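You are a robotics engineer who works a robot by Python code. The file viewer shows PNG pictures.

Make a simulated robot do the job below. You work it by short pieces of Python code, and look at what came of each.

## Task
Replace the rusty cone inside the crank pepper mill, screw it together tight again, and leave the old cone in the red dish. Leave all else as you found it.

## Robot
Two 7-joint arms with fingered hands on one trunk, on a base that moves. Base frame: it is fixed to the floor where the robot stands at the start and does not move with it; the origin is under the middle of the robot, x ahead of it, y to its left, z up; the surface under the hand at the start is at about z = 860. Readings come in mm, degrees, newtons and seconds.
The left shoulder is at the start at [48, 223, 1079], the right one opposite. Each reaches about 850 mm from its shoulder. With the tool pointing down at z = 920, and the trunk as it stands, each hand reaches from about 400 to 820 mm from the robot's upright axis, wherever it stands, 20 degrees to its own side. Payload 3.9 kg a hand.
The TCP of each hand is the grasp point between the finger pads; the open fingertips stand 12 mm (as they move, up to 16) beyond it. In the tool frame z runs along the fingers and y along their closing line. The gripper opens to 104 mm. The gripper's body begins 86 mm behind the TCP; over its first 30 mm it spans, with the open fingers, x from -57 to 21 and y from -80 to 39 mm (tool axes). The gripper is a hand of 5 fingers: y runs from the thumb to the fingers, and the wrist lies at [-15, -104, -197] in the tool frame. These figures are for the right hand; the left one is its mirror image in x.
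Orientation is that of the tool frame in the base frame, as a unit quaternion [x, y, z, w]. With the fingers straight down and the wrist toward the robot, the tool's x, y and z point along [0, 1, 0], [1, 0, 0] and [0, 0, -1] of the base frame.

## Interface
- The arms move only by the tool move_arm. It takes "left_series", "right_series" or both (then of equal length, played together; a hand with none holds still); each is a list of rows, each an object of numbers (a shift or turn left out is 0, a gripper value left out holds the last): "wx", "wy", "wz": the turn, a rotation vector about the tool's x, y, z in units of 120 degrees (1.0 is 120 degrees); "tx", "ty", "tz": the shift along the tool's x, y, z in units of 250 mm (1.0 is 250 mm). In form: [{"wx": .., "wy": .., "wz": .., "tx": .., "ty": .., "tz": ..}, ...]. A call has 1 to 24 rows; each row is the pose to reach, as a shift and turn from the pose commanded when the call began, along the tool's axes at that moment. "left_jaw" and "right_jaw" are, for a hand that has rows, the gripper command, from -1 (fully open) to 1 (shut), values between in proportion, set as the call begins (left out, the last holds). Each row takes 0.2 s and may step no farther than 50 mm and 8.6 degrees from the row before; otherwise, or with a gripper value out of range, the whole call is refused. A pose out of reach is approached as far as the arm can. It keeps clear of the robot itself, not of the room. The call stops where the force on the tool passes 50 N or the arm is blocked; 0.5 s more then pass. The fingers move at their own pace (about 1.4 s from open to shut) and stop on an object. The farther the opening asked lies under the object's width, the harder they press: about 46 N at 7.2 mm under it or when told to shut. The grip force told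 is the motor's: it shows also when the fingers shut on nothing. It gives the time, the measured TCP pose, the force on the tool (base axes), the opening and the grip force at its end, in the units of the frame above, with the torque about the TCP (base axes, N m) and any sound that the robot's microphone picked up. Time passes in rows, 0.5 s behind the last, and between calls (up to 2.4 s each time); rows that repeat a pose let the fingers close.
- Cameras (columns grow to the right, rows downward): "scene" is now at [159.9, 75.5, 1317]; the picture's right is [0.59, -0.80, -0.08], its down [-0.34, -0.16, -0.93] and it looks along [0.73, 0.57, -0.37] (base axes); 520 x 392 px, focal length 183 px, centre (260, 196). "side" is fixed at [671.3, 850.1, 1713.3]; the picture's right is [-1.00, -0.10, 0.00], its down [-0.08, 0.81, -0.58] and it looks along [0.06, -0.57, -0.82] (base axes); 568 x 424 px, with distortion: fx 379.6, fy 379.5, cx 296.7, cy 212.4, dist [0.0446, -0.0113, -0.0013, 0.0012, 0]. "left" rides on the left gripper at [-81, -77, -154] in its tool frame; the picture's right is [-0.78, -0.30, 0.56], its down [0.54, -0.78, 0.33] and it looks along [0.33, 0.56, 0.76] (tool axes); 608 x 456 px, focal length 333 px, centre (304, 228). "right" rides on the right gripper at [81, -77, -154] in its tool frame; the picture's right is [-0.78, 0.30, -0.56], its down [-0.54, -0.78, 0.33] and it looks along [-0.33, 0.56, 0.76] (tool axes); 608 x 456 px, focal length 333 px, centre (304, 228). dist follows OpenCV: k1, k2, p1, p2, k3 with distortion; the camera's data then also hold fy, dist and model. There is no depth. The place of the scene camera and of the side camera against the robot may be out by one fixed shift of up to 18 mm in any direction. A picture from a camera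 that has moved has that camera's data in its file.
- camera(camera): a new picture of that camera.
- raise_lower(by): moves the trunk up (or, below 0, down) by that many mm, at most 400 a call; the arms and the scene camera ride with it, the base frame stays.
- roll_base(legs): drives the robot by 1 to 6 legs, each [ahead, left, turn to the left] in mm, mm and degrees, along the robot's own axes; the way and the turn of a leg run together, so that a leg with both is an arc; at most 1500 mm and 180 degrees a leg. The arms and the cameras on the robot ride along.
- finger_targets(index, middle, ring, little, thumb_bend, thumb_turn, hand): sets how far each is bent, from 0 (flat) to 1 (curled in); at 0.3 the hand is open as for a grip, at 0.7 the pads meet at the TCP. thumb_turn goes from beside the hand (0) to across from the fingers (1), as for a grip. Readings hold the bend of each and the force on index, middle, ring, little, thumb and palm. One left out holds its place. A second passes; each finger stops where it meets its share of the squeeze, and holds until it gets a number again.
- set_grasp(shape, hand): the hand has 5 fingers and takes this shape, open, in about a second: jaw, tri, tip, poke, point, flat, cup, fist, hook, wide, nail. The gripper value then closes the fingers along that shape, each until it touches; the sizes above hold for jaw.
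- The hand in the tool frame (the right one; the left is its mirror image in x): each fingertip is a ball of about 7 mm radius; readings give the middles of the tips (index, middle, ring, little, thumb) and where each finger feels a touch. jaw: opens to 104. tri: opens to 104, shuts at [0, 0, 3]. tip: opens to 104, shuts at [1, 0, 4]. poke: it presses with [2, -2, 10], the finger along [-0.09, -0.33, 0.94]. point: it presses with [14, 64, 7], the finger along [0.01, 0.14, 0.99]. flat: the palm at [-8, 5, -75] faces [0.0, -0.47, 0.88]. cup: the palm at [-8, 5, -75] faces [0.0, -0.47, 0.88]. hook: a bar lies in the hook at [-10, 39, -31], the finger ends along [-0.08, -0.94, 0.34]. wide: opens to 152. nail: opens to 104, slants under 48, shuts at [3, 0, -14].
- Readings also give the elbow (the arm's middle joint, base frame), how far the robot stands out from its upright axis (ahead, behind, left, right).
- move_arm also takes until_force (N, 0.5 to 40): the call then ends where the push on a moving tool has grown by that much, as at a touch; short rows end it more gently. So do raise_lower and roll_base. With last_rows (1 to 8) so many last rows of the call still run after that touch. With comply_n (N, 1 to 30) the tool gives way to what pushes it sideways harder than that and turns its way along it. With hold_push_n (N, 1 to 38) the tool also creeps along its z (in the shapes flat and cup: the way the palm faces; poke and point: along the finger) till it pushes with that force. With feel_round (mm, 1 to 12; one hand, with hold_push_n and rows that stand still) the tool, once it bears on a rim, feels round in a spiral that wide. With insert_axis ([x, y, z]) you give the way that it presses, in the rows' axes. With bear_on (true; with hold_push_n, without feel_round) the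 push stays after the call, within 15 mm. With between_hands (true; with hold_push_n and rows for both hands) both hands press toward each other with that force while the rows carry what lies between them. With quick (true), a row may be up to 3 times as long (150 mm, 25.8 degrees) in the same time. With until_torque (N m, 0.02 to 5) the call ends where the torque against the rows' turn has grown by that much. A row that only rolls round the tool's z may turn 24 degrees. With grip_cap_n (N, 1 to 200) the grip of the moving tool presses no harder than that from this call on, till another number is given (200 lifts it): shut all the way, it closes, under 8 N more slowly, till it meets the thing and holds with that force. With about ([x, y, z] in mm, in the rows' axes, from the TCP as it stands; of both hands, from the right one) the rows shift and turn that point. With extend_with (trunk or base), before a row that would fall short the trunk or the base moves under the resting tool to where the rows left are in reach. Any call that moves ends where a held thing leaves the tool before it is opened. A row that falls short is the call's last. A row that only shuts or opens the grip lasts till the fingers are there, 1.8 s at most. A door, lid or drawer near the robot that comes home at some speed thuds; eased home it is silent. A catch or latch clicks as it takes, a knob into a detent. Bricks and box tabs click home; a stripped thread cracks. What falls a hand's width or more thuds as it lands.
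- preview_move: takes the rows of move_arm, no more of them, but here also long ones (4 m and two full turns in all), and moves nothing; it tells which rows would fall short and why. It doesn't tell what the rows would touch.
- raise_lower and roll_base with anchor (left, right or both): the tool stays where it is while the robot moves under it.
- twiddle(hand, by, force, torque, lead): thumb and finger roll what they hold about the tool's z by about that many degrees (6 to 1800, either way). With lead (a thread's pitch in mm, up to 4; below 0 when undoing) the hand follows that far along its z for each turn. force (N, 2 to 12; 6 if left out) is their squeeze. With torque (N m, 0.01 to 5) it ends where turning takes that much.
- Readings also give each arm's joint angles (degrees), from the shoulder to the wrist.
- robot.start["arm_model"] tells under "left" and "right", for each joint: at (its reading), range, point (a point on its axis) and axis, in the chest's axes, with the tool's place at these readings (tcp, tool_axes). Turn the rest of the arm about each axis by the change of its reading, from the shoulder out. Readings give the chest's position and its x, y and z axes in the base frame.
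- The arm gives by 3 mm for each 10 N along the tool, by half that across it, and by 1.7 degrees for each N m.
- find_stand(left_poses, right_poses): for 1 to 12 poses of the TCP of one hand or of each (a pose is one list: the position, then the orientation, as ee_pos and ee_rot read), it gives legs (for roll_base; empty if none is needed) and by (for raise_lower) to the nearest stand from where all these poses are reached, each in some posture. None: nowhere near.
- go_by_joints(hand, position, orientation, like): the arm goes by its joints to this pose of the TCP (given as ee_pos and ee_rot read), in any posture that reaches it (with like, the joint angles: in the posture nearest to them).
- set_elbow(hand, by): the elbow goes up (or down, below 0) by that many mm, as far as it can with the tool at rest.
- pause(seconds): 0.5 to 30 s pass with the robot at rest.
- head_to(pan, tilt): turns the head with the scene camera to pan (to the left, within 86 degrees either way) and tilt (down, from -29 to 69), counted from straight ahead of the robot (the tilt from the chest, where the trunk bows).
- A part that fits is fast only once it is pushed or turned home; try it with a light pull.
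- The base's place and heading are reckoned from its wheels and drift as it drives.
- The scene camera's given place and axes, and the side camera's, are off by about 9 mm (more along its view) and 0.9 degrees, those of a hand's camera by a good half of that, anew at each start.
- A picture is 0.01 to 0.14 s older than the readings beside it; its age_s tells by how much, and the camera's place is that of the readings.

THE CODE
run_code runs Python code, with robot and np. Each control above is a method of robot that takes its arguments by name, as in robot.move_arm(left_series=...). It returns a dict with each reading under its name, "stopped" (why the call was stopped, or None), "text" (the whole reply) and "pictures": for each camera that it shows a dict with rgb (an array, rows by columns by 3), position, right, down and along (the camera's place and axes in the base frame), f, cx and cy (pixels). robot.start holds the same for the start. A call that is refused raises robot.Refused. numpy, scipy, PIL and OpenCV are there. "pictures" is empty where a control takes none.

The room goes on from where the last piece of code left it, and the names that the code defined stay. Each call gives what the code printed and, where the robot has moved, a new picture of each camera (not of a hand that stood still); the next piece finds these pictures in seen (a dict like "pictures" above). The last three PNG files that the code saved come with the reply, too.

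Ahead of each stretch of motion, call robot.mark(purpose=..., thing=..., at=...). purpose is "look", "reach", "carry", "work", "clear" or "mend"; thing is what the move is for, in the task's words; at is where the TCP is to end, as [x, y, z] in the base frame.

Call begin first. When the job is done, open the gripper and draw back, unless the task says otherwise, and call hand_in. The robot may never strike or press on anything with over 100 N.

Request:
begin()

```text
The code runs in /workdir/runs/start0.
time: 0.0
left_ee_pos: [391.5, 412.0, 1021.4]
left_ee_rot: [0.707, 0.707, 0.0, 0.001]
left_ft_force: [-0.5, 0.7, 0.2]
left_wrist_torque: [-0.01, -0.05, 0.01]
left_finger_gap: 103.4
left_grasp_force: 0.1
left_shape: jaw
left_bend: [0.3, 0.3, 0.3, 0.3, 0.3, 0.97]
left_finger forces: [0.0, 0.0, 0.0, 0.1, 0.0, 0.0]
left_fingertips: [[-5.2, 58.0, 3.2], [11.0, 59.2, 4.0], [27.6, 60.4, -0.2], [42.8, 57.2, -19.2], [-0.1, -58.0, 2.1]]
left_joint angles: [14.4, 82.8, 28.3, 121.3, 83.6, -91.5, 27.7]
left_elbow: [69.7, 547.2, 1050.3]
right_ee_pos: [435.7, -16.7, 1109.2]
right_ee_rot: [0.708, 0.707, 0.0, 0.0]
right_ft_force: [-0.6, 0.6, 0.1]
right_wrist_torque: [0.02, -0.06, 0.01]
right_finger_gap: 103.6
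right_grasp_force: 0.2
right_shape: jaw
right_bend: [0.3, 0.3, 0.3, 0.3, 0.3, 0.97]
right_finger forces: [0.1, 0.1, 0.1, 0.0, 0.0, 0.0]
right_fingertips: [[5.6, 57.8, 3.2], [-10.9, 59.2, 4.5], [-28.8, 59.6, 0.6], [-43.3, 57.5, -18.7], [-0.8, -58.5, 2.1]]
right_joint angles: [142.9, 22.5, -97.5, 106.4, -83.7, 83.7, -97.0]
right_elbow: [268.2, -331.7, 1296.2]
trunk travel left (down, up): [-200.0, 191.0]
robot x, y, heading: [1.2, -1.8, 0.0]
stands out: [512.0, 415.0, 620.0, 389.0]
chest position: [8.5, 1.4, 1083.1]
chest axes: [[0.9913, -0.0002, -0.1319], [0.0, 1.0, -0.0017], [0.1319, 0.0017, 0.9913]]
head pan, tilt: [36.5, 15.5]
at 0 s; pictures: scene, right, left, side
```

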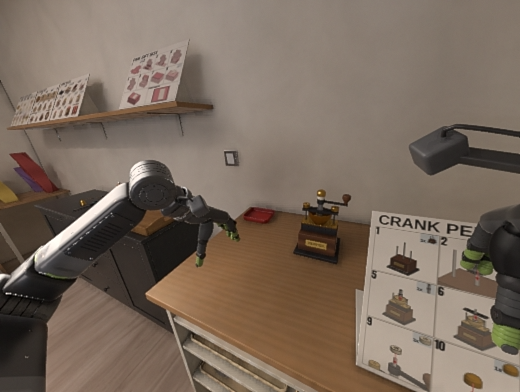

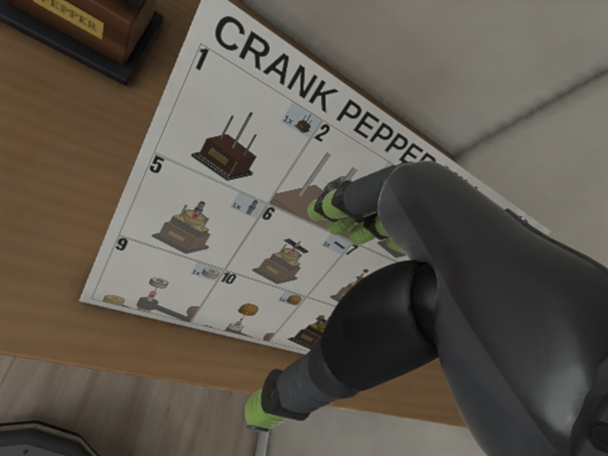

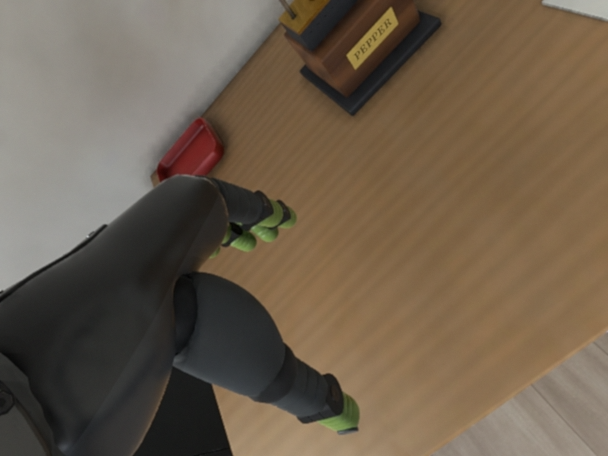

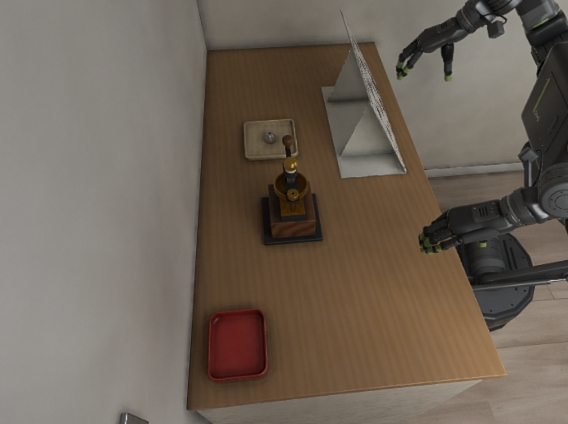

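```python
import numpy as np, cv2, os
from PIL import Image
print(os.getcwd())
S=robot.start
print(S.keys())
print(S['arm_model'])
for k,p in S['pictures'].items():
    print(k,{a:(b if a!='rgb' else b.shape) for a,b in p.items()})
def crop(p,box,s,name):
    im=Image.fromarray(p['rgb'] if isinstance(p,dict) else p).crop(box)
    im=im.resize((int(im.width*s),int(im.height*s)),Image.LANCZOS)
    im.save(name); return im
P=S['pictures']
crop(P['right'],(60,0,460,380),3,'a.png')
crop(P['side'],(220,100,350,260),7,'b.png')
crop(P['scene'],(270,170,520,392),5,'c.png')
```

```text
/workdir/runs/start0
dict_keys(['stopped', 'text', 'time', 'left_ee_pos', 'left_ee_rot', 'left_ft_force', 'left_wrist_torque', 'left_finger_gap', 'left_grasp_force', 'left_shape', 'left_bend', 'left_finger forces', 'left_fingertips', 'left_joint angles', 'left_elbow', 'right_ee_pos', 'right_ee_rot', 'right_ft_force', 'right_wrist_torque', 'right_finger_gap', 'right_grasp_force', 'right_shape', 'right_bend', 'right_finger forces', 'right_fingertips', 'right_joint angles', 'right_elbow', 'trunk travel left (down, up)', 'robot x, y, heading', 'stands out', 'chest position', 'chest axes', 'head pan, tilt', 'pictures', 'arm_model'])
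{'left': {'at': [14.39, 82.77, 28.34, 121.34, 83.59, -91.55, 27.69], 'range': [[-66.0, 170.0], [-23.0, 147.0], [-147.0, 147.0], [2.0, 144.0], [-164.0, 164.0], [-115.0, 115.0], [-172.0, 172.0]], 'point': [[39.2, 151.7, 0.8], [39.2, 221.2, 0.9], [42.2, 318.7, -10.9], [64.1, 547.4, -24.9], [131.5, 519.9, 41.9], [257.2, 424.1, 173.4], [295.8, 424.2, 134.2]], 'axis': [[0.0002, -1.0, -0.0017], [0.9685, -0.0002, 0.2492], [-0.0311, -0.9923, 0.1202], [0.6773, -0.1094, -0.7276], [-0.6116, 0.4659, -0.6394], [-0.3307, -0.8848, -0.3283], [-0.7019, -0.002, 0.7123]], 'slides': [False, False, False, False, False, False, False], 'tcp': [386.8, 409.6, -8.4], 'tool_axes': [[-0.0003, 1.0, 0.0025], [0.9913, -0.0001, 0.1319], [0.1319, 0.0025, -0.9913]]}, 'right': {'at': [142.94, 22.54, -97.51, 106.38, -83.72, 83.72, -96.97], 'range': [[-66.0, 170.0], [-23.0, 147.0], [-147.0, 147.0], [2.0, 144.0], [-164.0, 164.0], [-115.0, 115.0], [-172.0, 172.0]], 'point': [[39.3, -155.4, 0.3], [39.3, -224.9, 0.2], [94.0, -262.7, 72.6], [228.2, -332.6, 246.1], [256.4, -239.3, 262.4], [289.9, -36.4, 264.3], [328.5, -36.3, 225.1]], 'axis': [[0.0002, -1.0, -0.0017], [0.7984, 0.0012, -0.6021], [0.5562, -0.3844, 0.7368], [-0.7615, 0.1194, 0.6371], [0.1625, 0.9867, 0.0093], [-0.707, 0.1231, -0.6964], [0.7019, 0.002, -0.7123]], 'slides': [False, False, False, False, False, False, False], 'tcp': [419.4, -20.9, 82.6], 'tool_axes': [[-0.0002, 1.0, 0.0026], [0.9913, -0.0001, 0.1319], [0.1319, 0.0026, -0.9913]]}}
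scene {'position': array([ 159.9,   75.5, 1317. ]), 'right': array([ 0.5896, -0.804 , -0.0771]), 'down': array([-0.3397, -0.1602, -0.9268]), 'along': array([ 0.7328,  0.5726, -0.3676]), 'f': 183.3, 'cx': 260.0, 'cy': 196.0, 'age_s': 0.022, 'rgb': (392, 520, 3)}
right {'position': array([ 359.3,   64.1, 1262.6]), 'right': array([ 0.2965, -0.7754,  0.5576]), 'down': array([-0.777 , -0.5353, -0.3312]), 'along': array([ 0.5552, -0.3351, -0.7612]), 'f': 333.4, 'cx': 304.0, 'cy': 228.0, 'age_s': 0.02, 'rgb': (456, 608, 3)}
left {'position': array([ 316.1,  332.2, 1175.9]), 'right': array([-0.2964, -0.7764, -0.5561]), 'down': array([-0.7773,  0.5344, -0.332 ]), 'along': array([ 0.5549,  0.3339, -0.7619]), 'f': 333.4, 'cx': 304.0, 'cy': 228.0, 'age_s': 0.025, 'rgb': (456, 608, 3)}
side {'position': array([ 671.3,  850.1, 1713.3]), 'right': array([-0.9951, -0.0985,  0.    ]), 'down': array([-0.0805,  0.813 , -0.5767]), 'along': array([ 0.0568, -0.5739, -0.817 ]), 'f': 379.6, 'cx': 296.7, 'cy': 212.4, 'fy': 379.5, 'dist': array([ 0.0446, -0.0113, -0.0013,  0.0012,  0.    ]), 'model': 'radial', 'age_s': 0.1, 'rgb': (424, 568, 3)}
at 0 s; pictures: a.png, b.png, c.png
```

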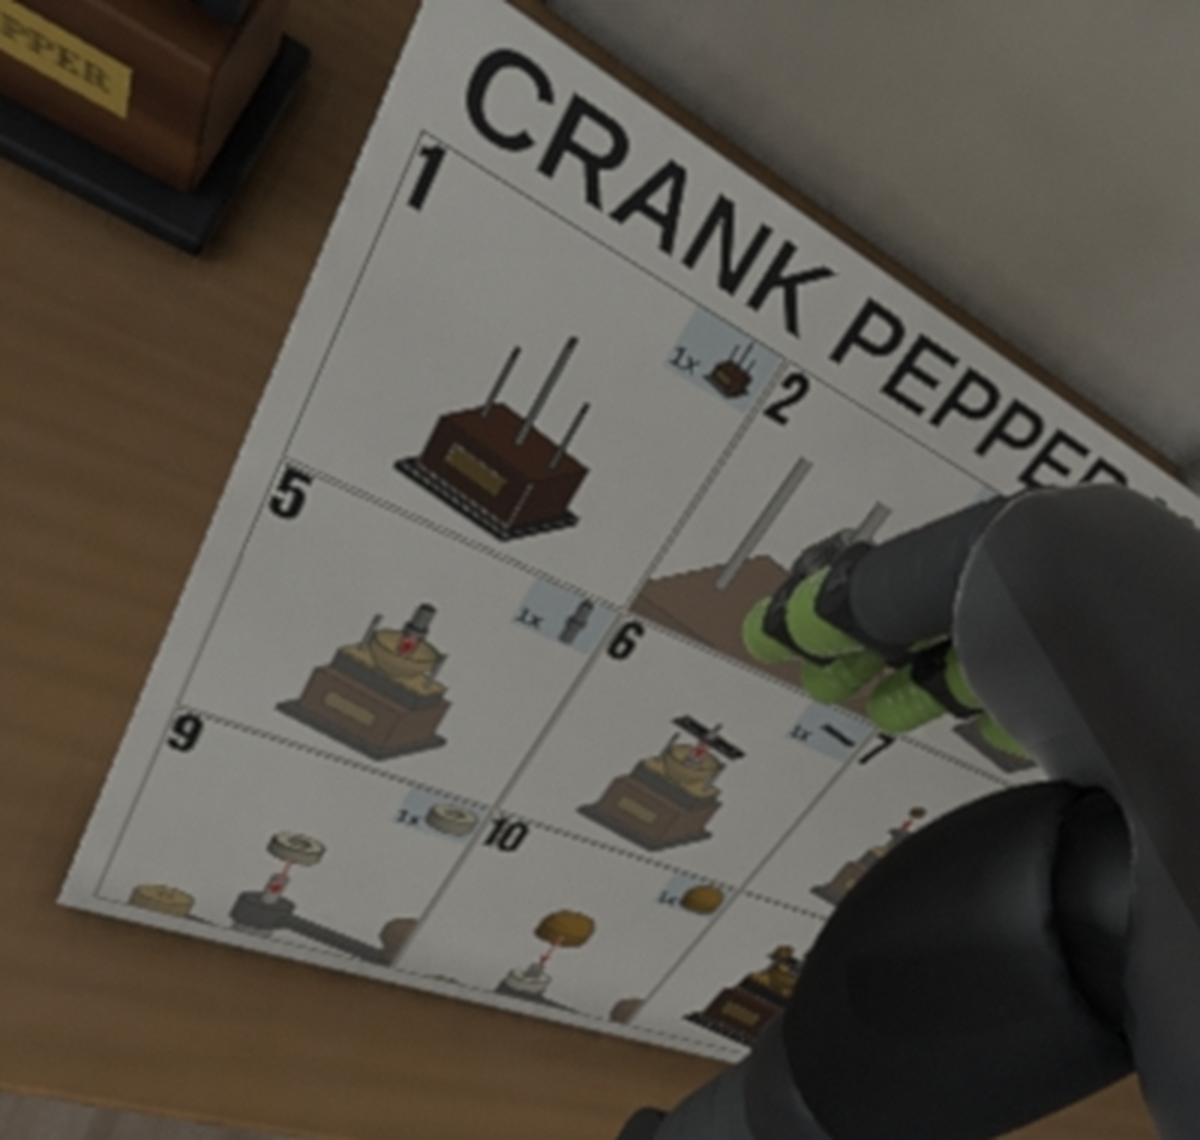

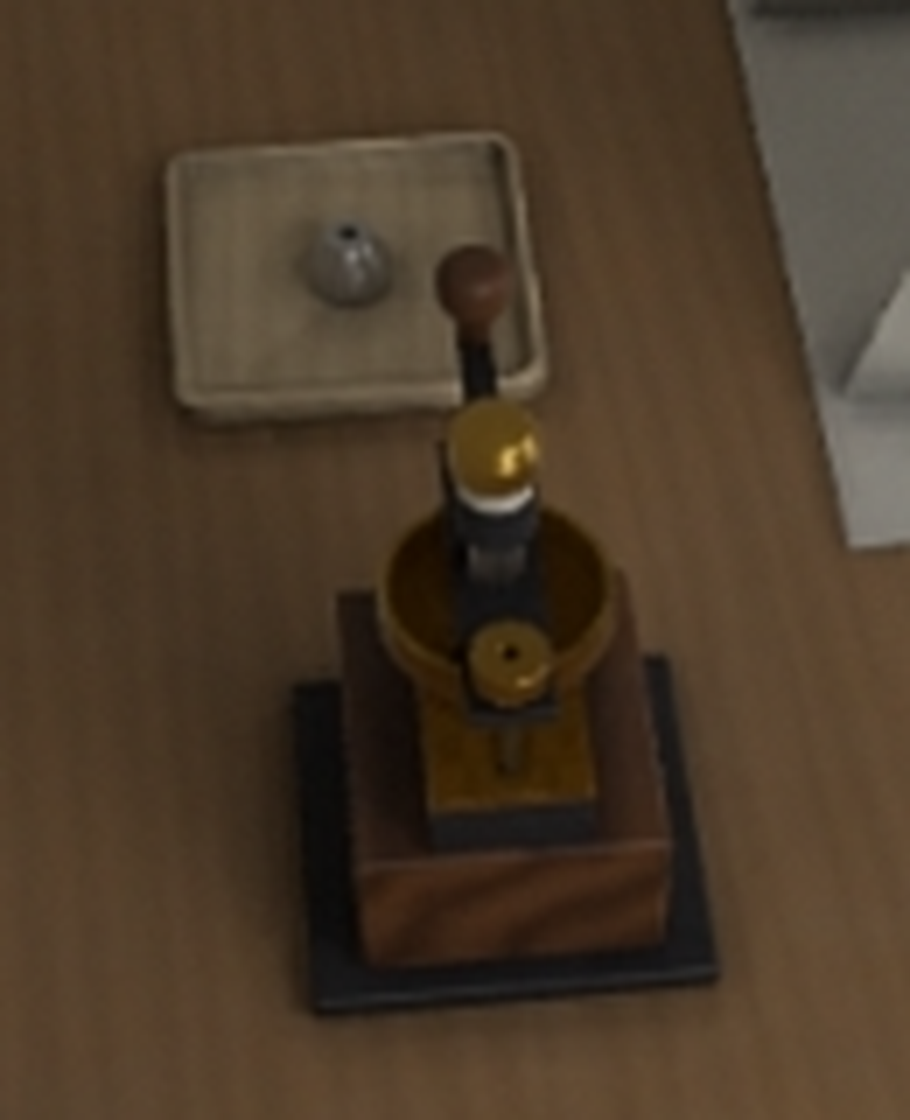

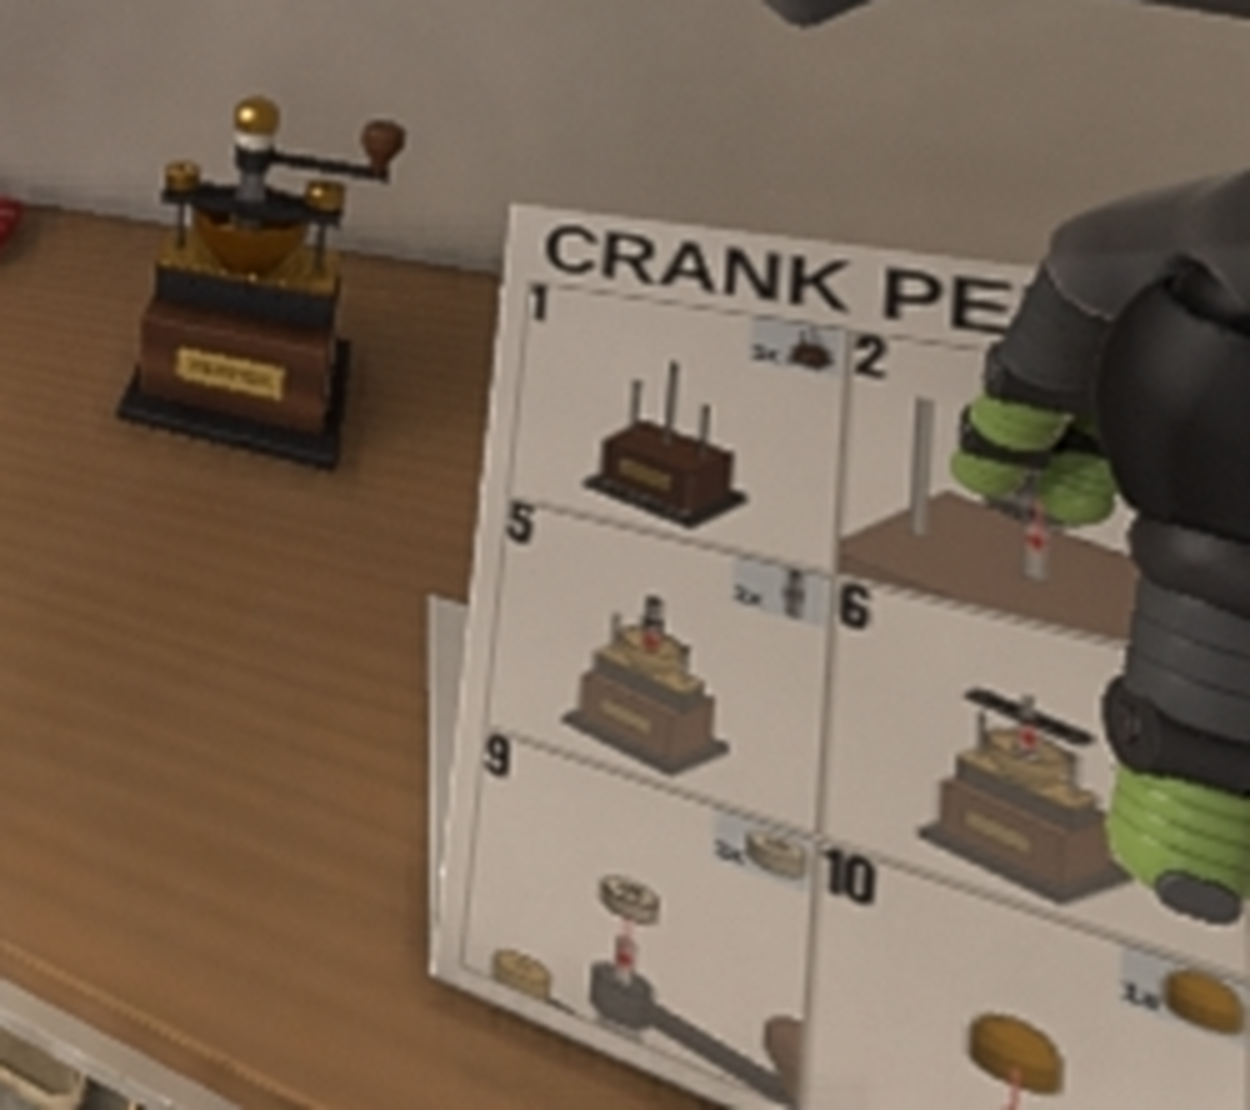

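```python
from scipy.spatial.transform import Rotation as Rot
np.set_printoptions(precision=1,suppress=True)
def ray(p,u,v):
    fx=p['f'];fy=p.get('fy',fx)
    if 'dist' in p:
        K=np.array([[fx,0,p['cx']],[0,fy,p['cy']],[0,0,1]])
        x,y=cv2.undistortPoints(np.array([[[u,v]]],float),K,np.array(p['dist'],float))[0,0]
    else: x,y=(u-p['cx'])/fx,(v-p['cy'])/fy
    d=np.array(p['along'])+x*np.array(p['right'])+y*np.array(p['down'])
    return np.array(p['position'],float),d/np.linalg.norm(d)
def onz(p,u,v,z):
    o,d=ray(p,u,v); return o+d*(z-o[2])/d[2]
def proj(p,X):
    X=np.atleast_2d(np.array(X,float))-p['position']
    c=np.stack([X@p['right'],X@p['down'],X@p['along']],1)
    x=c[:,0]/c[:,2];y=c[:,1]/c[:,2]
    if 'dist' in p:
        k1,k2,p1,p2,k3=p['dist'];r2=x*x+y*y;g=1+k1*r2+k2*r2**2+k3*r2**3
        x,y=x*g+2*p1*x*y+p2*(r2+2*x*x),y*g+p1*(r2+2*y*y)+2*p2*x*y
    return np.stack([p['cx']+p['f']*x,p['cy']+p.get('fy',p['f'])*y],1).squeeze()
def tri(*obs):
    A=np.zeros((3,3));b=np.zeros(3);rs=[]
    for p,u,v in obs:
        o,d=ray(p,u,v);M=np.eye(3)-np.outer(d,d);A+=M;b+=M@o;rs.append((o,M))
    X=np.linalg.solve(A,b)
    return X,[round(float(np.linalg.norm(M@(X-o))),1) for o,M in rs]
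sd,sc,L,R=P['side'],P['scene'],P['left'],P['right']
def b(u,v): return (sd,220+u/7,100+v/7)
def c(u,v): return (sc,270+u/5,170+v/5)
print('cap',tri(b(493,445),c(256,116)))
print('knob',tri(b(473,280),c(382,141)))
print('nutL',tri(b(510,660),c(182,175)))
print('plinth FL',tri(b(718,975),c(118,410),(L,352,108)))
print('plinth FR',tri(b(668,655),c(336,458),(L,441,21),(R,127,80)))
for n,uv in dict(dish1=(208,315),dish2=(265,310),dish3=(268,377),dish4=(208,382),tray1=(244,122),tray2=(294,119),tray3=(298,157),tray4=(245,160),cone=(270,138),t1=(187,409),t2=(506,375),t3=(375,42),t4=(207,51),s1=(341,178),s2=(406,173),s3=(322,87),pl=(265,244)).items():
    print(n,onz(sd,*uv,860))
print('sheet top L',tri((sc,372.5,211),(R,203,-5)))
print('sheet bot L',tri((sc,356,364),(R,80,301),(sd,406,173)))
crop(sd,(300,0,460,200),5,'a.png')
crop(L,(130,0,470,200),3.5,'b.png')
```

```text
cap (array([ 744. ,  268.8, 1078.2]), [2.3, 2.3])
knob (array([ 758.7,  189.5, 1070.1]), [0.0, 0.0])
nutL (array([ 733.9,  317. , 1028.2]), [2.2, 2.2])
plinth FL (array([656.6, 336.8, 866.9]), [2.9, 6.9, 8.3])
plinth FR (array([683.7, 194.7, 867.4]), [6.9, 11.4, 12.0, 6.1])
dish1 [905.4 558.8 860. ]
dish2 [776.6 534.4 860. ]
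dish3 [749.  677.1 860. ]
dish4 [871.7 698.5 860. ]
tray1 [939.3 -94.8 860. ]
tray2 [ 777.  -125.7  860. ]
tray3 [747.2  43.6 860. ]
tray4 [906.4  72.  860. ]
cone [843.9 -29.5 860. ]
t1 [901.5 751.  860. ]
t2 [256.6 620.9 860. ]
t3 [ 503.9 -601.3  860. ]
t4 [1152.2 -476.3  860. ]
s1 [613.5 114.9 860. ]
s2 [423.6  77.3 860. ]
s3 [ 695.  -301.9  860. ]
pl [802.7 358.9 860. ]
sheet top L (array([ 495.4,   98.8, 1165.4]), [3.5, 3.5])
sheet bot L (array([422.8,  81.7, 864.1]), [4.5, 5.5, 2.1])
at 0 s; pictures: a.png, b.png
```

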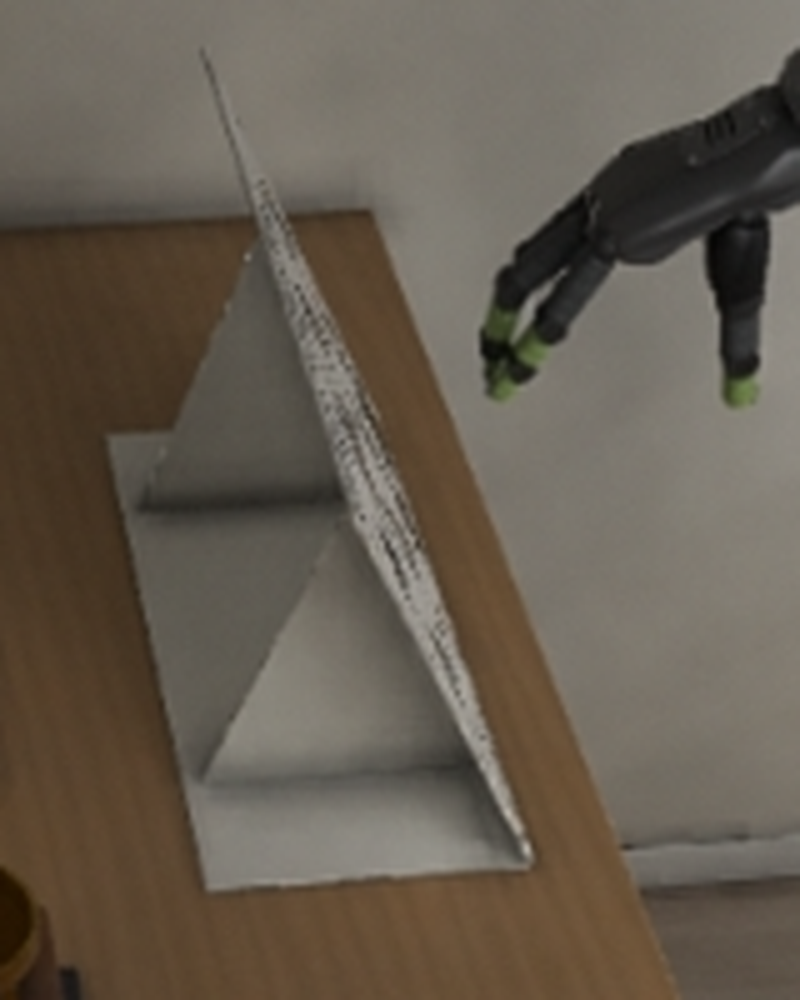

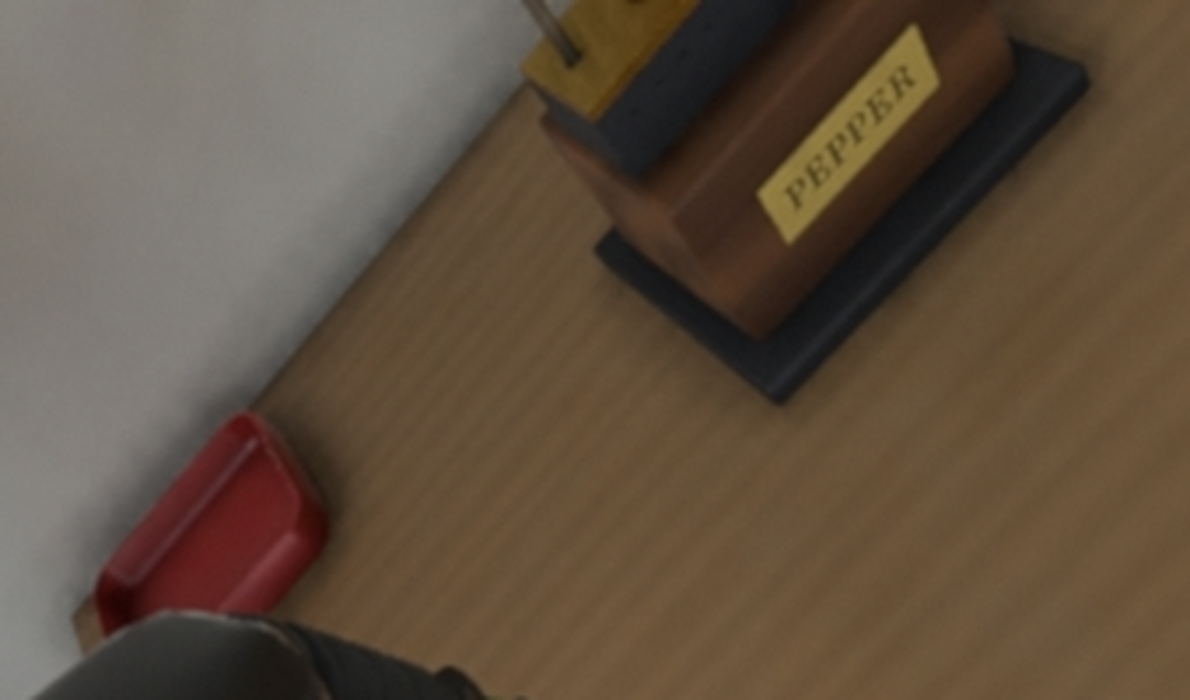

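```python
crop(sd,(420,150,568,350),6,'a.png')
crop(sc,(100,170,380,392),4,'b.png')
print(robot.start['text'])
TH=np.radians(11.4)
U=np.array([np.cos(TH),np.sin(TH),0]);V=np.array([-np.sin(TH),np.cos(TH),0]);Z=np.array([0,0,1.])
def Rdown(yaw):
    a=np.radians(yaw); y=np.array([np.cos(a),np.sin(a),0]); x=np.array([-np.sin(a),np.cos(a),0])
    return np.stack([x,y,-Z],1)
def q(Rm): return Rot.from_matrix(Rm).as_quat().tolist()
mill=[[744,268,1078]+q(Rdown(11.4)),[744,268,1140]+q(Rdown(11.4)),[744,268,940]+q(Rdown(11.4))]
cone=[[844,-25,880]+q(Rdown(-25))]
dish=[[815,600,885]+q(Rdown(30))]
for n,ps in dict(mill=mill,cone=cone,dish=dish,mc=mill+cone,md=mill+dish,all=mill+cone+dish).items():
    for h in ('left','right'):
        try:
            r=robot.find_stand(**{h+'_poses':ps}); print(n,h,r['text'] if isinstance(r,dict) else r)
        except Exception as e: print(n,h,'ERR',e)
```

```text
time: 0.0
left_ee_pos: [391.5, 412.0, 1021.4]
left_ee_rot: [0.707, 0.707, 0.0, 0.001]
left_ft_force: [-0.5, 0.7, 0.2]
left_wrist_torque: [-0.01, -0.05, 0.01]
left_finger_gap: 103.4
left_grasp_force: 0.1
left_shape: jaw
left_bend: [0.3, 0.3, 0.3, 0.3, 0.3, 0.97]
left_finger forces: [0.0, 0.0, 0.0, 0.1, 0.0, 0.0]
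left_fingertips: [[-5.2, 58.0, 3.2], [11.0, 59.2, 4.0], [27.6, 60.4, -0.2], [42.8, 57.2, -19.2], [-0.1, -58.0, 2.1]]
left_joint angles: [14.4, 82.8, 28.3, 121.3, 83.6, -91.5, 27.7]
left_elbow: [69.7, 547.2, 1050.3]
right_ee_pos: [435.7, -16.7, 1109.2]
right_ee_rot: [0.708, 0.707, 0.0, 0.0]
right_ft_force: [-0.6, 0.6, 0.1]
right_wrist_torque: [0.02, -0.06, 0.01]
right_finger_gap: 103.6
right_grasp_force: 0.2
right_shape: jaw
right_bend: [0.3, 0.3, 0.3, 0.3, 0.3, 0.97]
right_finger forces: [0.1, 0.1, 0.1, 0.0, 0.0, 0.0]
right_fingertips: [[5.6, 57.8, 3.2], [-10.9, 59.2, 4.5], [-28.8, 59.6, 0.6], [-43.3, 57.5, -18.7], [-0.8, -58.5, 2.1]]
right_joint angles: [142.9, 22.5, -97.5, 106.4, -83.7, 83.7, -97.0]
right_elbow: [268.2, -331.7, 1296.2]
trunk travel left (down, up): [-200.0, 191.0]
robot x, y, heading: [1.2, -1.8, 0.0]
stands out: [512.0, 415.0, 620.0, 389.0]
chest position: [8.5, 1.4, 1083.1]
chest axes: [[0.9913, -0.0002, -0.1319], [0.0, 1.0, -0.0017], [0.1319, 0.0017, 0.9913]]
head pan, tilt: [36.5, 15.5]
mill left legs: [[150.0, -75.0, 0.0]]
by: 100.0
mill right legs: [[75.0, 225.0, 0.0], [0.0, 0.0, 30.0]]
by: 100.0
cone left legs: [[150.0, -150.0, 0.0], [0.0, 0.0, -15.0]]
by: 0.0
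cone right legs: [[75.0, 75.0, 0.0], [0.0, 0.0, 30.0]]
by: -100.0
dish left legs: [[75.0, 225.0, 0.0], [0.0, 0.0, -30.0]]
by: -100.0
dish right legs: [[75.0, 300.0, 0.0], [0.0, 0.0, 60.0]]
by: -100.0
mc left legs: [[150.0, -75.0, 0.0], [0.0, 0.0, -15.0]]
by: 0.0
mc right legs: [[75.0, 75.0, 0.0], [0.0, 0.0, 60.0]]
by: 0.0
md left legs: [[75.0, 225.0, 0.0], [0.0, 0.0, -30.0]]
by: 0.0
md right legs: [[75.0, 300.0, 0.0], [0.0, 0.0, 60.0]]
by: -100.0
all left legs: [[75.0, 150.0, 0.0], [0.0, 0.0, -60.0]]
by: 0.0
all right legs: [[75.0, 300.0, 0.0], [0.0, 0.0, 60.0]]
by: -100.0
at 0 s; pictures: scene, side, a.png, b.png
```

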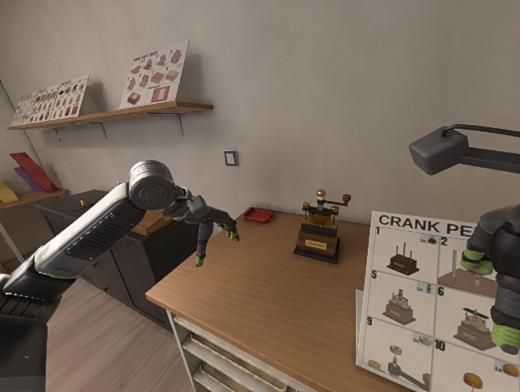

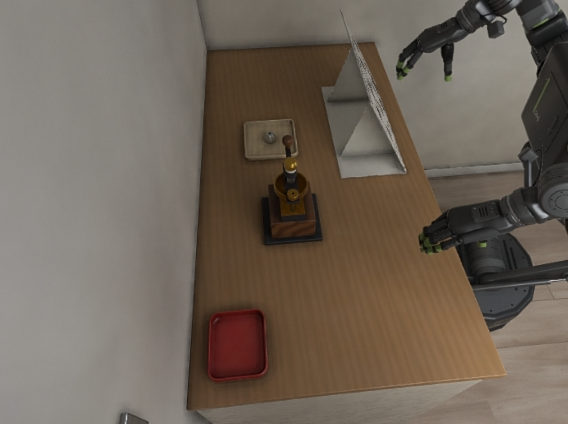

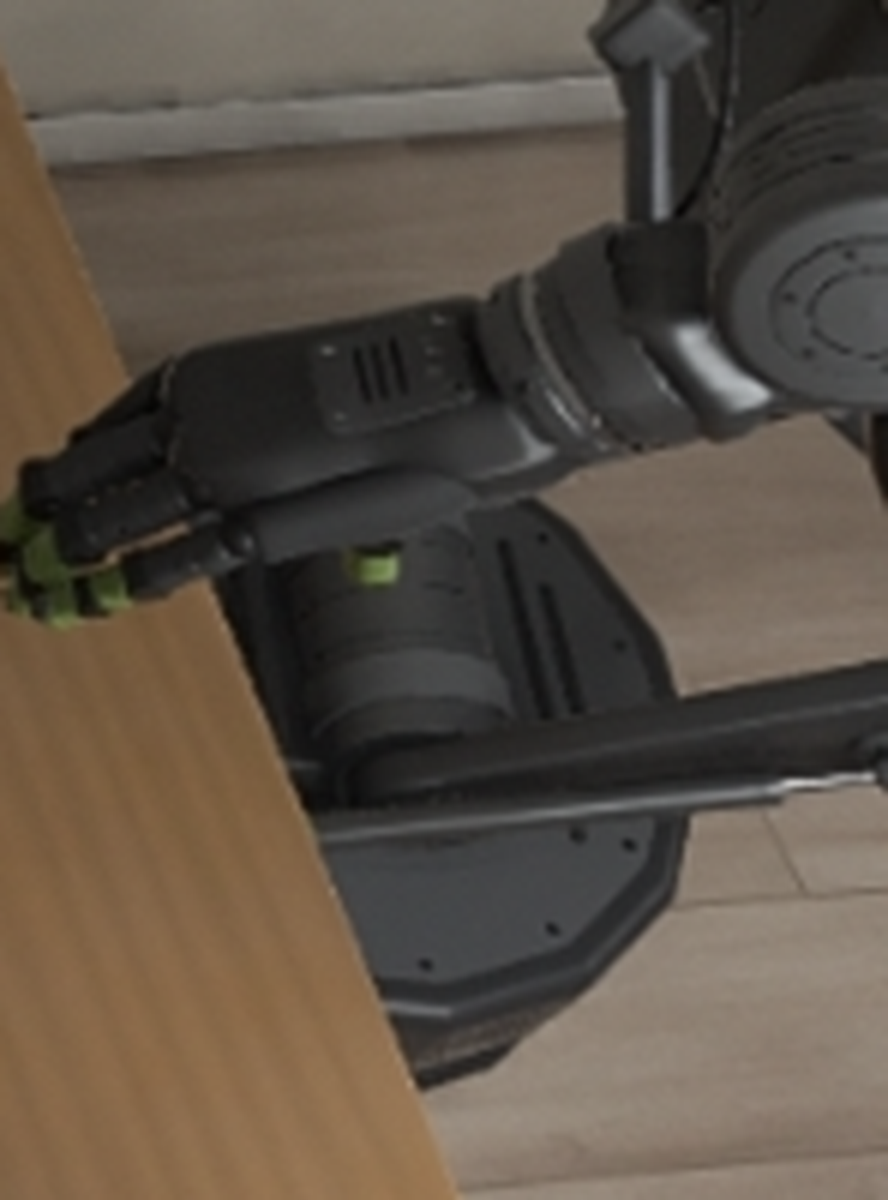

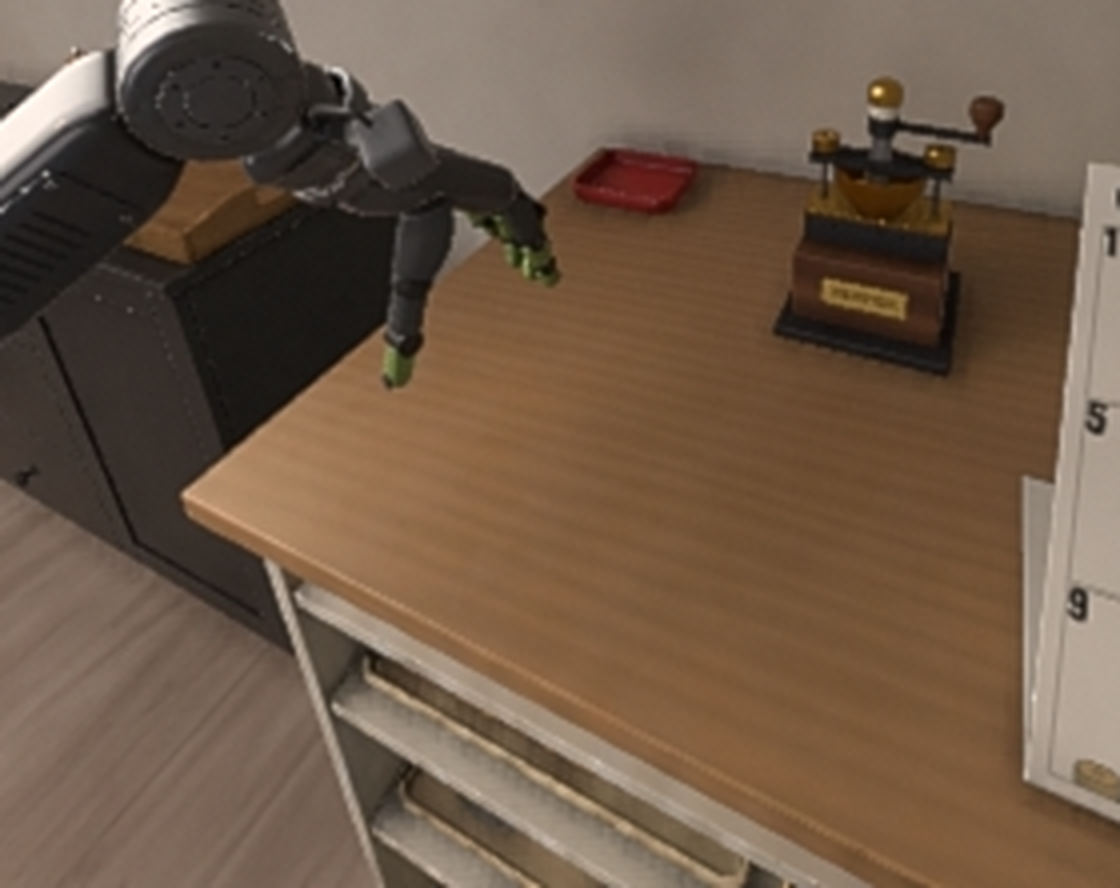

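```python
for z in (0,150,250,300):
    pts=[onz(sd,420+u/6,150+v/6,z)[:2] for u,v in [(540,503),(650,625),(685,720),(690,820),(675,900),(580,985),(450,1035),(500,1070),(420,1090)]]
    print(z,[ (int(p[0]),int(p[1]),int(np.hypot(*p))) for p in pts])
print('table corner',tri((sc,100+186/4,170+497/4),(sd,506,375)))
o,d=ray(sc,100+270/4,170+565/4); print(o,d)
o2,d2=ray(sd,480,382);print('body corner',tri((sc,100+270/4,170+565/4),(sd,481,381)))
AM=robot.start['arm_model']
def fk(hand,qd):
    m=AM[hand]; Rm=np.eye(3); t=np.zeros(3); pts=[]
    for i in range(7):
        p=np.array(m['point'][i]);a=np.array(m['axis'][i]);a=a/np.linalg.norm(a)
        pts.append(Rm@p+t)
        Ri=Rot.from_rotvec(a*np.radians(qd[i]-m['at'][i])).as_matrix()
        t=Rm@(p-Ri@p)+t; Rm=Rm@Ri
    return Rm@np.array(m['tcp'])+t, Rm@np.array(m['tool_axes']).T, np.array(pts)
p_,R_,pts=fk('left',AM['left']['at'])
print(np.linalg.norm(pts[3]-pts[1]),np.linalg.norm(pts[5]-pts[3]),R_.T@(pts[5]-p_))
print(fk('left',[0,0,0,2,0,0,0]))
print(fk('left',[90,0,0,30,0,0,0]))
from scipy.optimize import least_squares
def ik(hand,pos,Rm,chest_p,chest_R,q0,w=0.02):
    pc=chest_R.T@(np.array(pos)-chest_p);Rc=chest_R.T@Rm
    rg=np.array(AM[hand]['range'])
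    def f(x):
        p,R,_=fk(hand,x)
        return np.r_[p-pc,Rot.from_matrix(R@Rc.T).as_rotvec()*300,w*(x-q0)]
    s=least_squares(f,np.clip(q0,rg[:,0]+1,rg[:,1]-1),bounds=(rg[:,0],rg[:,1]))
    p,R,pts=fk(hand,s.x)
    return s.x,np.linalg.norm(s.fun[:6]),pts@chest_R.T+chest_p
```

```text
0 [(-334, -325, 467), (-398, -210, 450), (-403, -122, 421), (-384, -31, 386), (-355, 38, 357), (-267, 116, 291), (-162, 166, 233), (-193, 189, 271), (-132, 211, 249)]
150 [(-246, -222, 332), (-304, -117, 326), (-309, -37, 311), (-292, 45, 295), (-265, 109, 287), (-185, 180, 258), (-89, 226, 243), (-118, 247, 274), (-62, 267, 274)]
250 [(-188, -154, 243), (-241, -55, 248), (-246, 19, 247), (-230, 96, 250), (-205, 156, 258), (-130, 223, 258), (-41, 266, 269), (-67, 286, 294), (-15, 304, 305)]
300 [(-158, -119, 198), (-210, -24, 212), (-215, 47, 220), (-199, 122, 234), (-175, 180, 252), (-103, 244, 265), (-16, 286, 286), (-42, 305, 308), (8, 323, 323)]
table corner (array([261.1, 621.7, 865.3]), [1.9, 1.9])
[ 159.9   75.5 1317. ] [ 0.2  0.7 -0.7]
body corner (array([283.2, 611.1, 769.8]), [12.3, 12.3])
328.1647299756633 303.00724413782586 [  15.  -104.5 -197.3]
(array([  22.8,  207.6, -851.1]), array([[-0. ,  0.8, -0.6],
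       [ 1. ,  0. ,  0. ],
       [ 0. , -0.6, -0.8]]), array([[  39.2,  151.7,    0.8],
       [  39.2,  221.2,    0.9],
       [  39.2,  221.4,  -97.4],
       [  59.4,  221.8, -326.6],
       [  42.9,  221.9, -424. ],
       [  50.3,  222.2, -629.5],
       [  52.2,  222.3, -684.5]]))
(array([847. , 205.9, 235. ]), array([[-0. ,  0.1,  1. ],
       [ 1. , -0. ,  0. ],
       [ 0. ,  1. , -0.1]]), array([[ 39.2, 151.7,   0.8],
       [ 39.2, 221.2,   0.9],
       [137.5, 221.2,   0.9],
       [366.7, 221.3,  21.2],
       [460.5, 221.2,  52.3],
       [638.5, 221. , 155.2],
       [686.1, 221. , 182.8]]))
at 0 s; pictures: none, as the robot has not moved
```

```python
def T(u,v,z): return u*U+v*V+z*Z
def uv(X): X=np.array(X); return np.stack([X@U,X@V,X[...,2]],-1)
def Rz(a): return Rot.from_euler('z',a,degrees=True).as_matrix()
cR0=np.array(S['chest axes']).T; cp0=np.array(S['chest position'])
def test(u0,v0,phi,dz):
    Rb=Rz(phi+11.4); cp=T(u0,v0,0)+Rb@(cp0+[0,0,dz]); cR=Rb@cR0
    print('stand',u0,v0,phi,dz,'shoulder',uv(cp+cR@[39,221,0]))
    q0=np.array([50,60,0,70,70,-60,0.])
    for n,X,yaw in [('capup',T(782,115,1150),0),('cap',T(782,115,1078),0),('low',T(782,115,940),0),('nutR',T(782,65,1030),0),('cone',T(821,-196,885),-36),('dish',T(925,435,890),20),('p1',T(620,150,870),0),('p2',T(620,330,870),0),('p3',T(780,330,870),0),('p4',T(700,450,870),0)]:
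        x,e,pts=ik('left',X,Rdown(yaw+11.4),cp,cR,q0)
        print('  ',n,x.round(0),round(e,1),'elbow',uv(pts[3]).round(0))
test(75,95,-50,80)
test(75,130,-55,60)
test(75,60,-40,80)
```

```text
stand 75 95 -50 80 shoulder [ 275.7  201.8 1157.6]
   capup [  73.   72.  -21.   97.   48. -115.   45.] 0.0 elbow [ 582.  318. 1130.]
   cap [  46.   75.   -6.  103.   49. -106.   51.] 0.0 elbow [ 563.  351. 1102.]
   low [ 28.  91. -25. 107.  54. -72.  73.] 0.0 elbow [ 539.  398. 1161.]
   nutR [  47.   65.  -10.  103.   39. -106.   53.] 0.0 elbow [ 570.  309. 1061.]
   cone [ 66.  30. -29.  56.  31. -69.  18.] 0.0 elbow [ 559.  109. 1021.]
   dish [  7.  68.  37.  49.  37. -65.  20.] 0.0 elbow [ 522.  388. 1047.]
   p1 [ 36. 105. -60. 139.  34. -68. 111.] 0.0 elbow [ 507.  426. 1221.]
   p2 [  86.  138. -108.  132.   40.  -44.   69.] 0.0 elbow [ 311.  526. 1198.]
   p3 [ 53. 114. -83. 100.  60. -28.  67.] 0.0 elbow [ 458.  462. 1242.]
   p4 [-17.  30.  83. 103.  42. -88.  -9.] 0.0 elbow [344. 404. 909.]
stand 75 130 -55 60 shoulder [ 284.2  218.9 1137.6]
   capup [  85.   77.  -34.   95.   52. -115.   49.] 0.0 elbow [ 593.  331. 1137.]
   cap [  46.   78.   -4.  103.   51. -108.   54.] 0.0 elbow [ 580.  355. 1097.]
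   low [ 35.  97. -33. 108.  58. -73.  77.] 0.0 elbow [ 553.  404. 1170.]
   nutR [  48.   68.   -9.  102.   41. -109.   55.] 0.0 elbow [ 588.  312. 1054.]
   cone [ 67.  33. -28.  56.  30. -71.  20.] 0.0 elbow [ 569.  114. 1012.]
   dish [  5.  63.  55.  57.  25. -74.  17.] 0.0 elbow [ 532.  386. 1003.]
   p1 [ 41. 107. -61. 141.  39. -71. 112.] 0.0 elbow [ 524.  431. 1212.]
   p2 [  87.  143. -105.  136.   43.  -49.   69.] 0.0 elbow [ 315.  543. 1179.]
   p3 [ 60. 120. -87. 105.  60. -33.  67.] 0.0 elbow [ 459.  482. 1229.]
   p4 [-17.  28.  88. 108.  40. -93.  -7.] 0.0 elbow [359. 414. 885.]
stand 75 60 -40 80 shoulder [ 254.1  200.  1157.6]
   capup [  79.   58.  -24.   91.   41. -115.   39.] 0.0 elbow [ 566.  296. 1120.]
   cap [  62.   60.  -17.   98.   41. -109.   43.] 0.0 elbow [ 549.  319. 1076.]
   low [ 36.  59. -10. 102.  35. -92.  49.] 0.0 elbow [ 509.  351. 1017.]
   nutR [  59.   53.  -19.   98.   34. -106.   47.] 0.0 elbow [ 550.  287. 1046.]
   cone [ 71.  20. -33.  48.  31. -66.  14.] 0.0 elbow [ 539.   94. 1034.]
   dish [ 48.  69. -11.  37.  45. -59.  18.] 0.0 elbow [ 522.  372. 1077.]
   p1 [ 25.  95. -42. 135.  36. -71.  99.] 0.0 elbow [ 473.  444. 1176.]
   p2 [ 71. 124. -97. 128.  40. -39.  76.] 0.0 elbow [ 323.  513. 1230.]
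   p3 [ 37. 105. -61.  95.  65. -31.  58.] 0.0 elbow [ 442.  462. 1221.]
   p4 [-11.  37.  69.  99.  42. -86.  -8.] 0.0 elbow [337. 409. 919.]
at 0 s; pictures: none, as the robot has not moved
```

```python
import pickle, time
from scipy.spatial.transform import Slerp
ST={'last':robot.start}
LOG=[]
def upd(r):
    ST['last']=r
    LOG.append({k:v for k,v in r.items() if k!='pictures'})
    return r
def pose(h='left',r=None):
    r=r or ST['last']; return np.array(r[h+'_ee_pos'],float),Rot.from_quat(r[h+'_ee_rot']).as_matrix()
def row(p0,R0,p,Rm):
    t=R0.T@(np.array(p)-p0)/250; w=np.degrees(Rot.from_matrix(R0.T@Rm).as_rotvec())/120
    return dict(tx=float(t[0]),ty=float(t[1]),tz=float(t[2]),wx=float(w[0]),wy=float(w[1]),wz=float(w[2]))
def path(p0,R0,wps,step=35,dstep=7,blend=30,nmin=2,ease=True):
    # dense polyline with rounded corners, resampled with eased timing
    Ps=[p0]+[np.array(w[0],float) for w in wps]; Rs=[R0]
    for w in wps: Rs.append(Rs[-1] if w[1] is None else w[1])
    n=len(Ps); sl=Slerp(np.arange(n),Rot.from_matrix(np.array(Rs)))
    pts=[];ss=[]
    def lin(s):
        i=min(int(s),n-2); return Ps[i]+(Ps[i+1]-Ps[i])*(s-i)
    Ls=[max(np.linalg.norm(Ps[i+1]-Ps[i]),1e-6) for i in range(n-1)]
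    bl=blend if isinstance(blend,(list,tuple)) else [blend]*n
    for s in np.linspace(0,n-1,200*(n-1)+1):
        p=lin(s); k=int(round(s))
        if 0<k<n-1:
            a=min(bl[k-1]/Ls[k-1],.5);b=min(bl[k-1]/Ls[k],.5)
            if k-a<s<k+b:
                t=0.5*(s-(k-a))/a if s<=k else 0.5+0.5*(s-k)/b
                p=(1-t)**2*lin(k-a)+2*t*(1-t)*Ps[k]+t*t*lin(k+b)
        pts.append(p);ss.append(s)
    pts=np.array(pts);ss=np.array(ss);rr=sl(ss)
    dp=np.linalg.norm(np.diff(pts,axis=0),axis=1);da=np.degrees((rr[:-1].inv()*rr[1:]).magnitude())
    c=np.r_[0,np.cumsum(np.maximum(dp/step,da/dstep)+1e-9)]
    N=max(nmin,int(np.ceil(c[-1]))+(2 if ease and c[-1]>1.5 else 0))
    w=np.ones(N)
    if ease and N>=4: w[0]=.45;w[-1]=.3;w[-2]=.75;w[1]=.85
    cs=np.cumsum(w)/w.sum()*c[-1]
    si=np.interp(cs,c,ss)
    return [(np.array([np.interp(s,ss,pts[:,j]) for j in range(3)]),sl(min(s,n-1)).as_matrix()) for s in si]
def show(r,h='left'):
    p,Rm=pose(h,r)
    print('t',r['time'],'stop',r['stopped'],'| pos',p,'uv',uv(p),'F',r[h+'_ft_force'],'Tq',r[h+'_wrist_torque'],'gap',r[h+'_finger_gap'],'gf',r[h+'_grasp_force'],'ff',r[h+'_finger forces'])
    std=('time','left_','right_','trunk travel','robot x','stands out','chest','head pan')
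    for l in r['text'].split('\n'):
        if not l.startswith(std): print('   >',l)
def go(wps,h='left',jaw=None,step=35,dstep=7,blend=30,nmin=2,hold=0,ease=True,preview=False,quiet=False,**kw):
    p0,R0=pose(h)
    ps=path(p0,R0,wps,step,dstep,blend,nmin,ease); ps+= [ps[-1]]*hold
    rows=[row(p0,R0,*x) for x in ps]
    assert len(rows)<=24,len(rows)
    if preview:
        r=robot.preview_move(**{h+'_series':rows}); print(len(rows),r['text']); return r
    a={h+'_series':rows}
    if jaw is not None: a[h+'_jaw']=jaw
    r=upd(robot.move_arm(**a,**kw))
    if not quiet: show(r,h)
    return r
p,Rm=pose('right')
tgt=p-25*U-225*V
go([(p-25*U-20*V,None),(tgt,None)],'right',preview=True)
robot.mark(purpose='look',thing='instruction sheet of the pepper mill',at=tgt.tolist())
r=go([(p-25*U-20*V,None),(tgt,None)],'right')
print(r['pictures'].keys())
pr=robot.camera(camera='right')['pictures']['right']
crop(pr,(60,0,460,380),3,'a.png')
```

```text
9 every row is in reach
right fingertips at the last pose, as now bent (base frame): [[514.0, -238.0, 1107.0], [515.0, -255.0, 1106.0], [515.0, -272.0, 1110.0], [513.0, -287.0, 1129.0], [397.0, -244.0, 1108.0]]
t 2.9 stop None | pos [ 455.3 -241.3 1112. ] uv [ 398.6 -326.5 1112. ] F [-0.5, -0.7, -0.9] Tq [0.01, 0.06, 0.0] gap 103.6 gf 0.0 ff [0.1, 0.0, 0.0, 0.0, 0.1, 0.0]
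   > right joints allow a turn about the tool's z of: [130.0, -40.0]
dict_keys([])
at 3 s; pictures: scene, right, side, a.png
```

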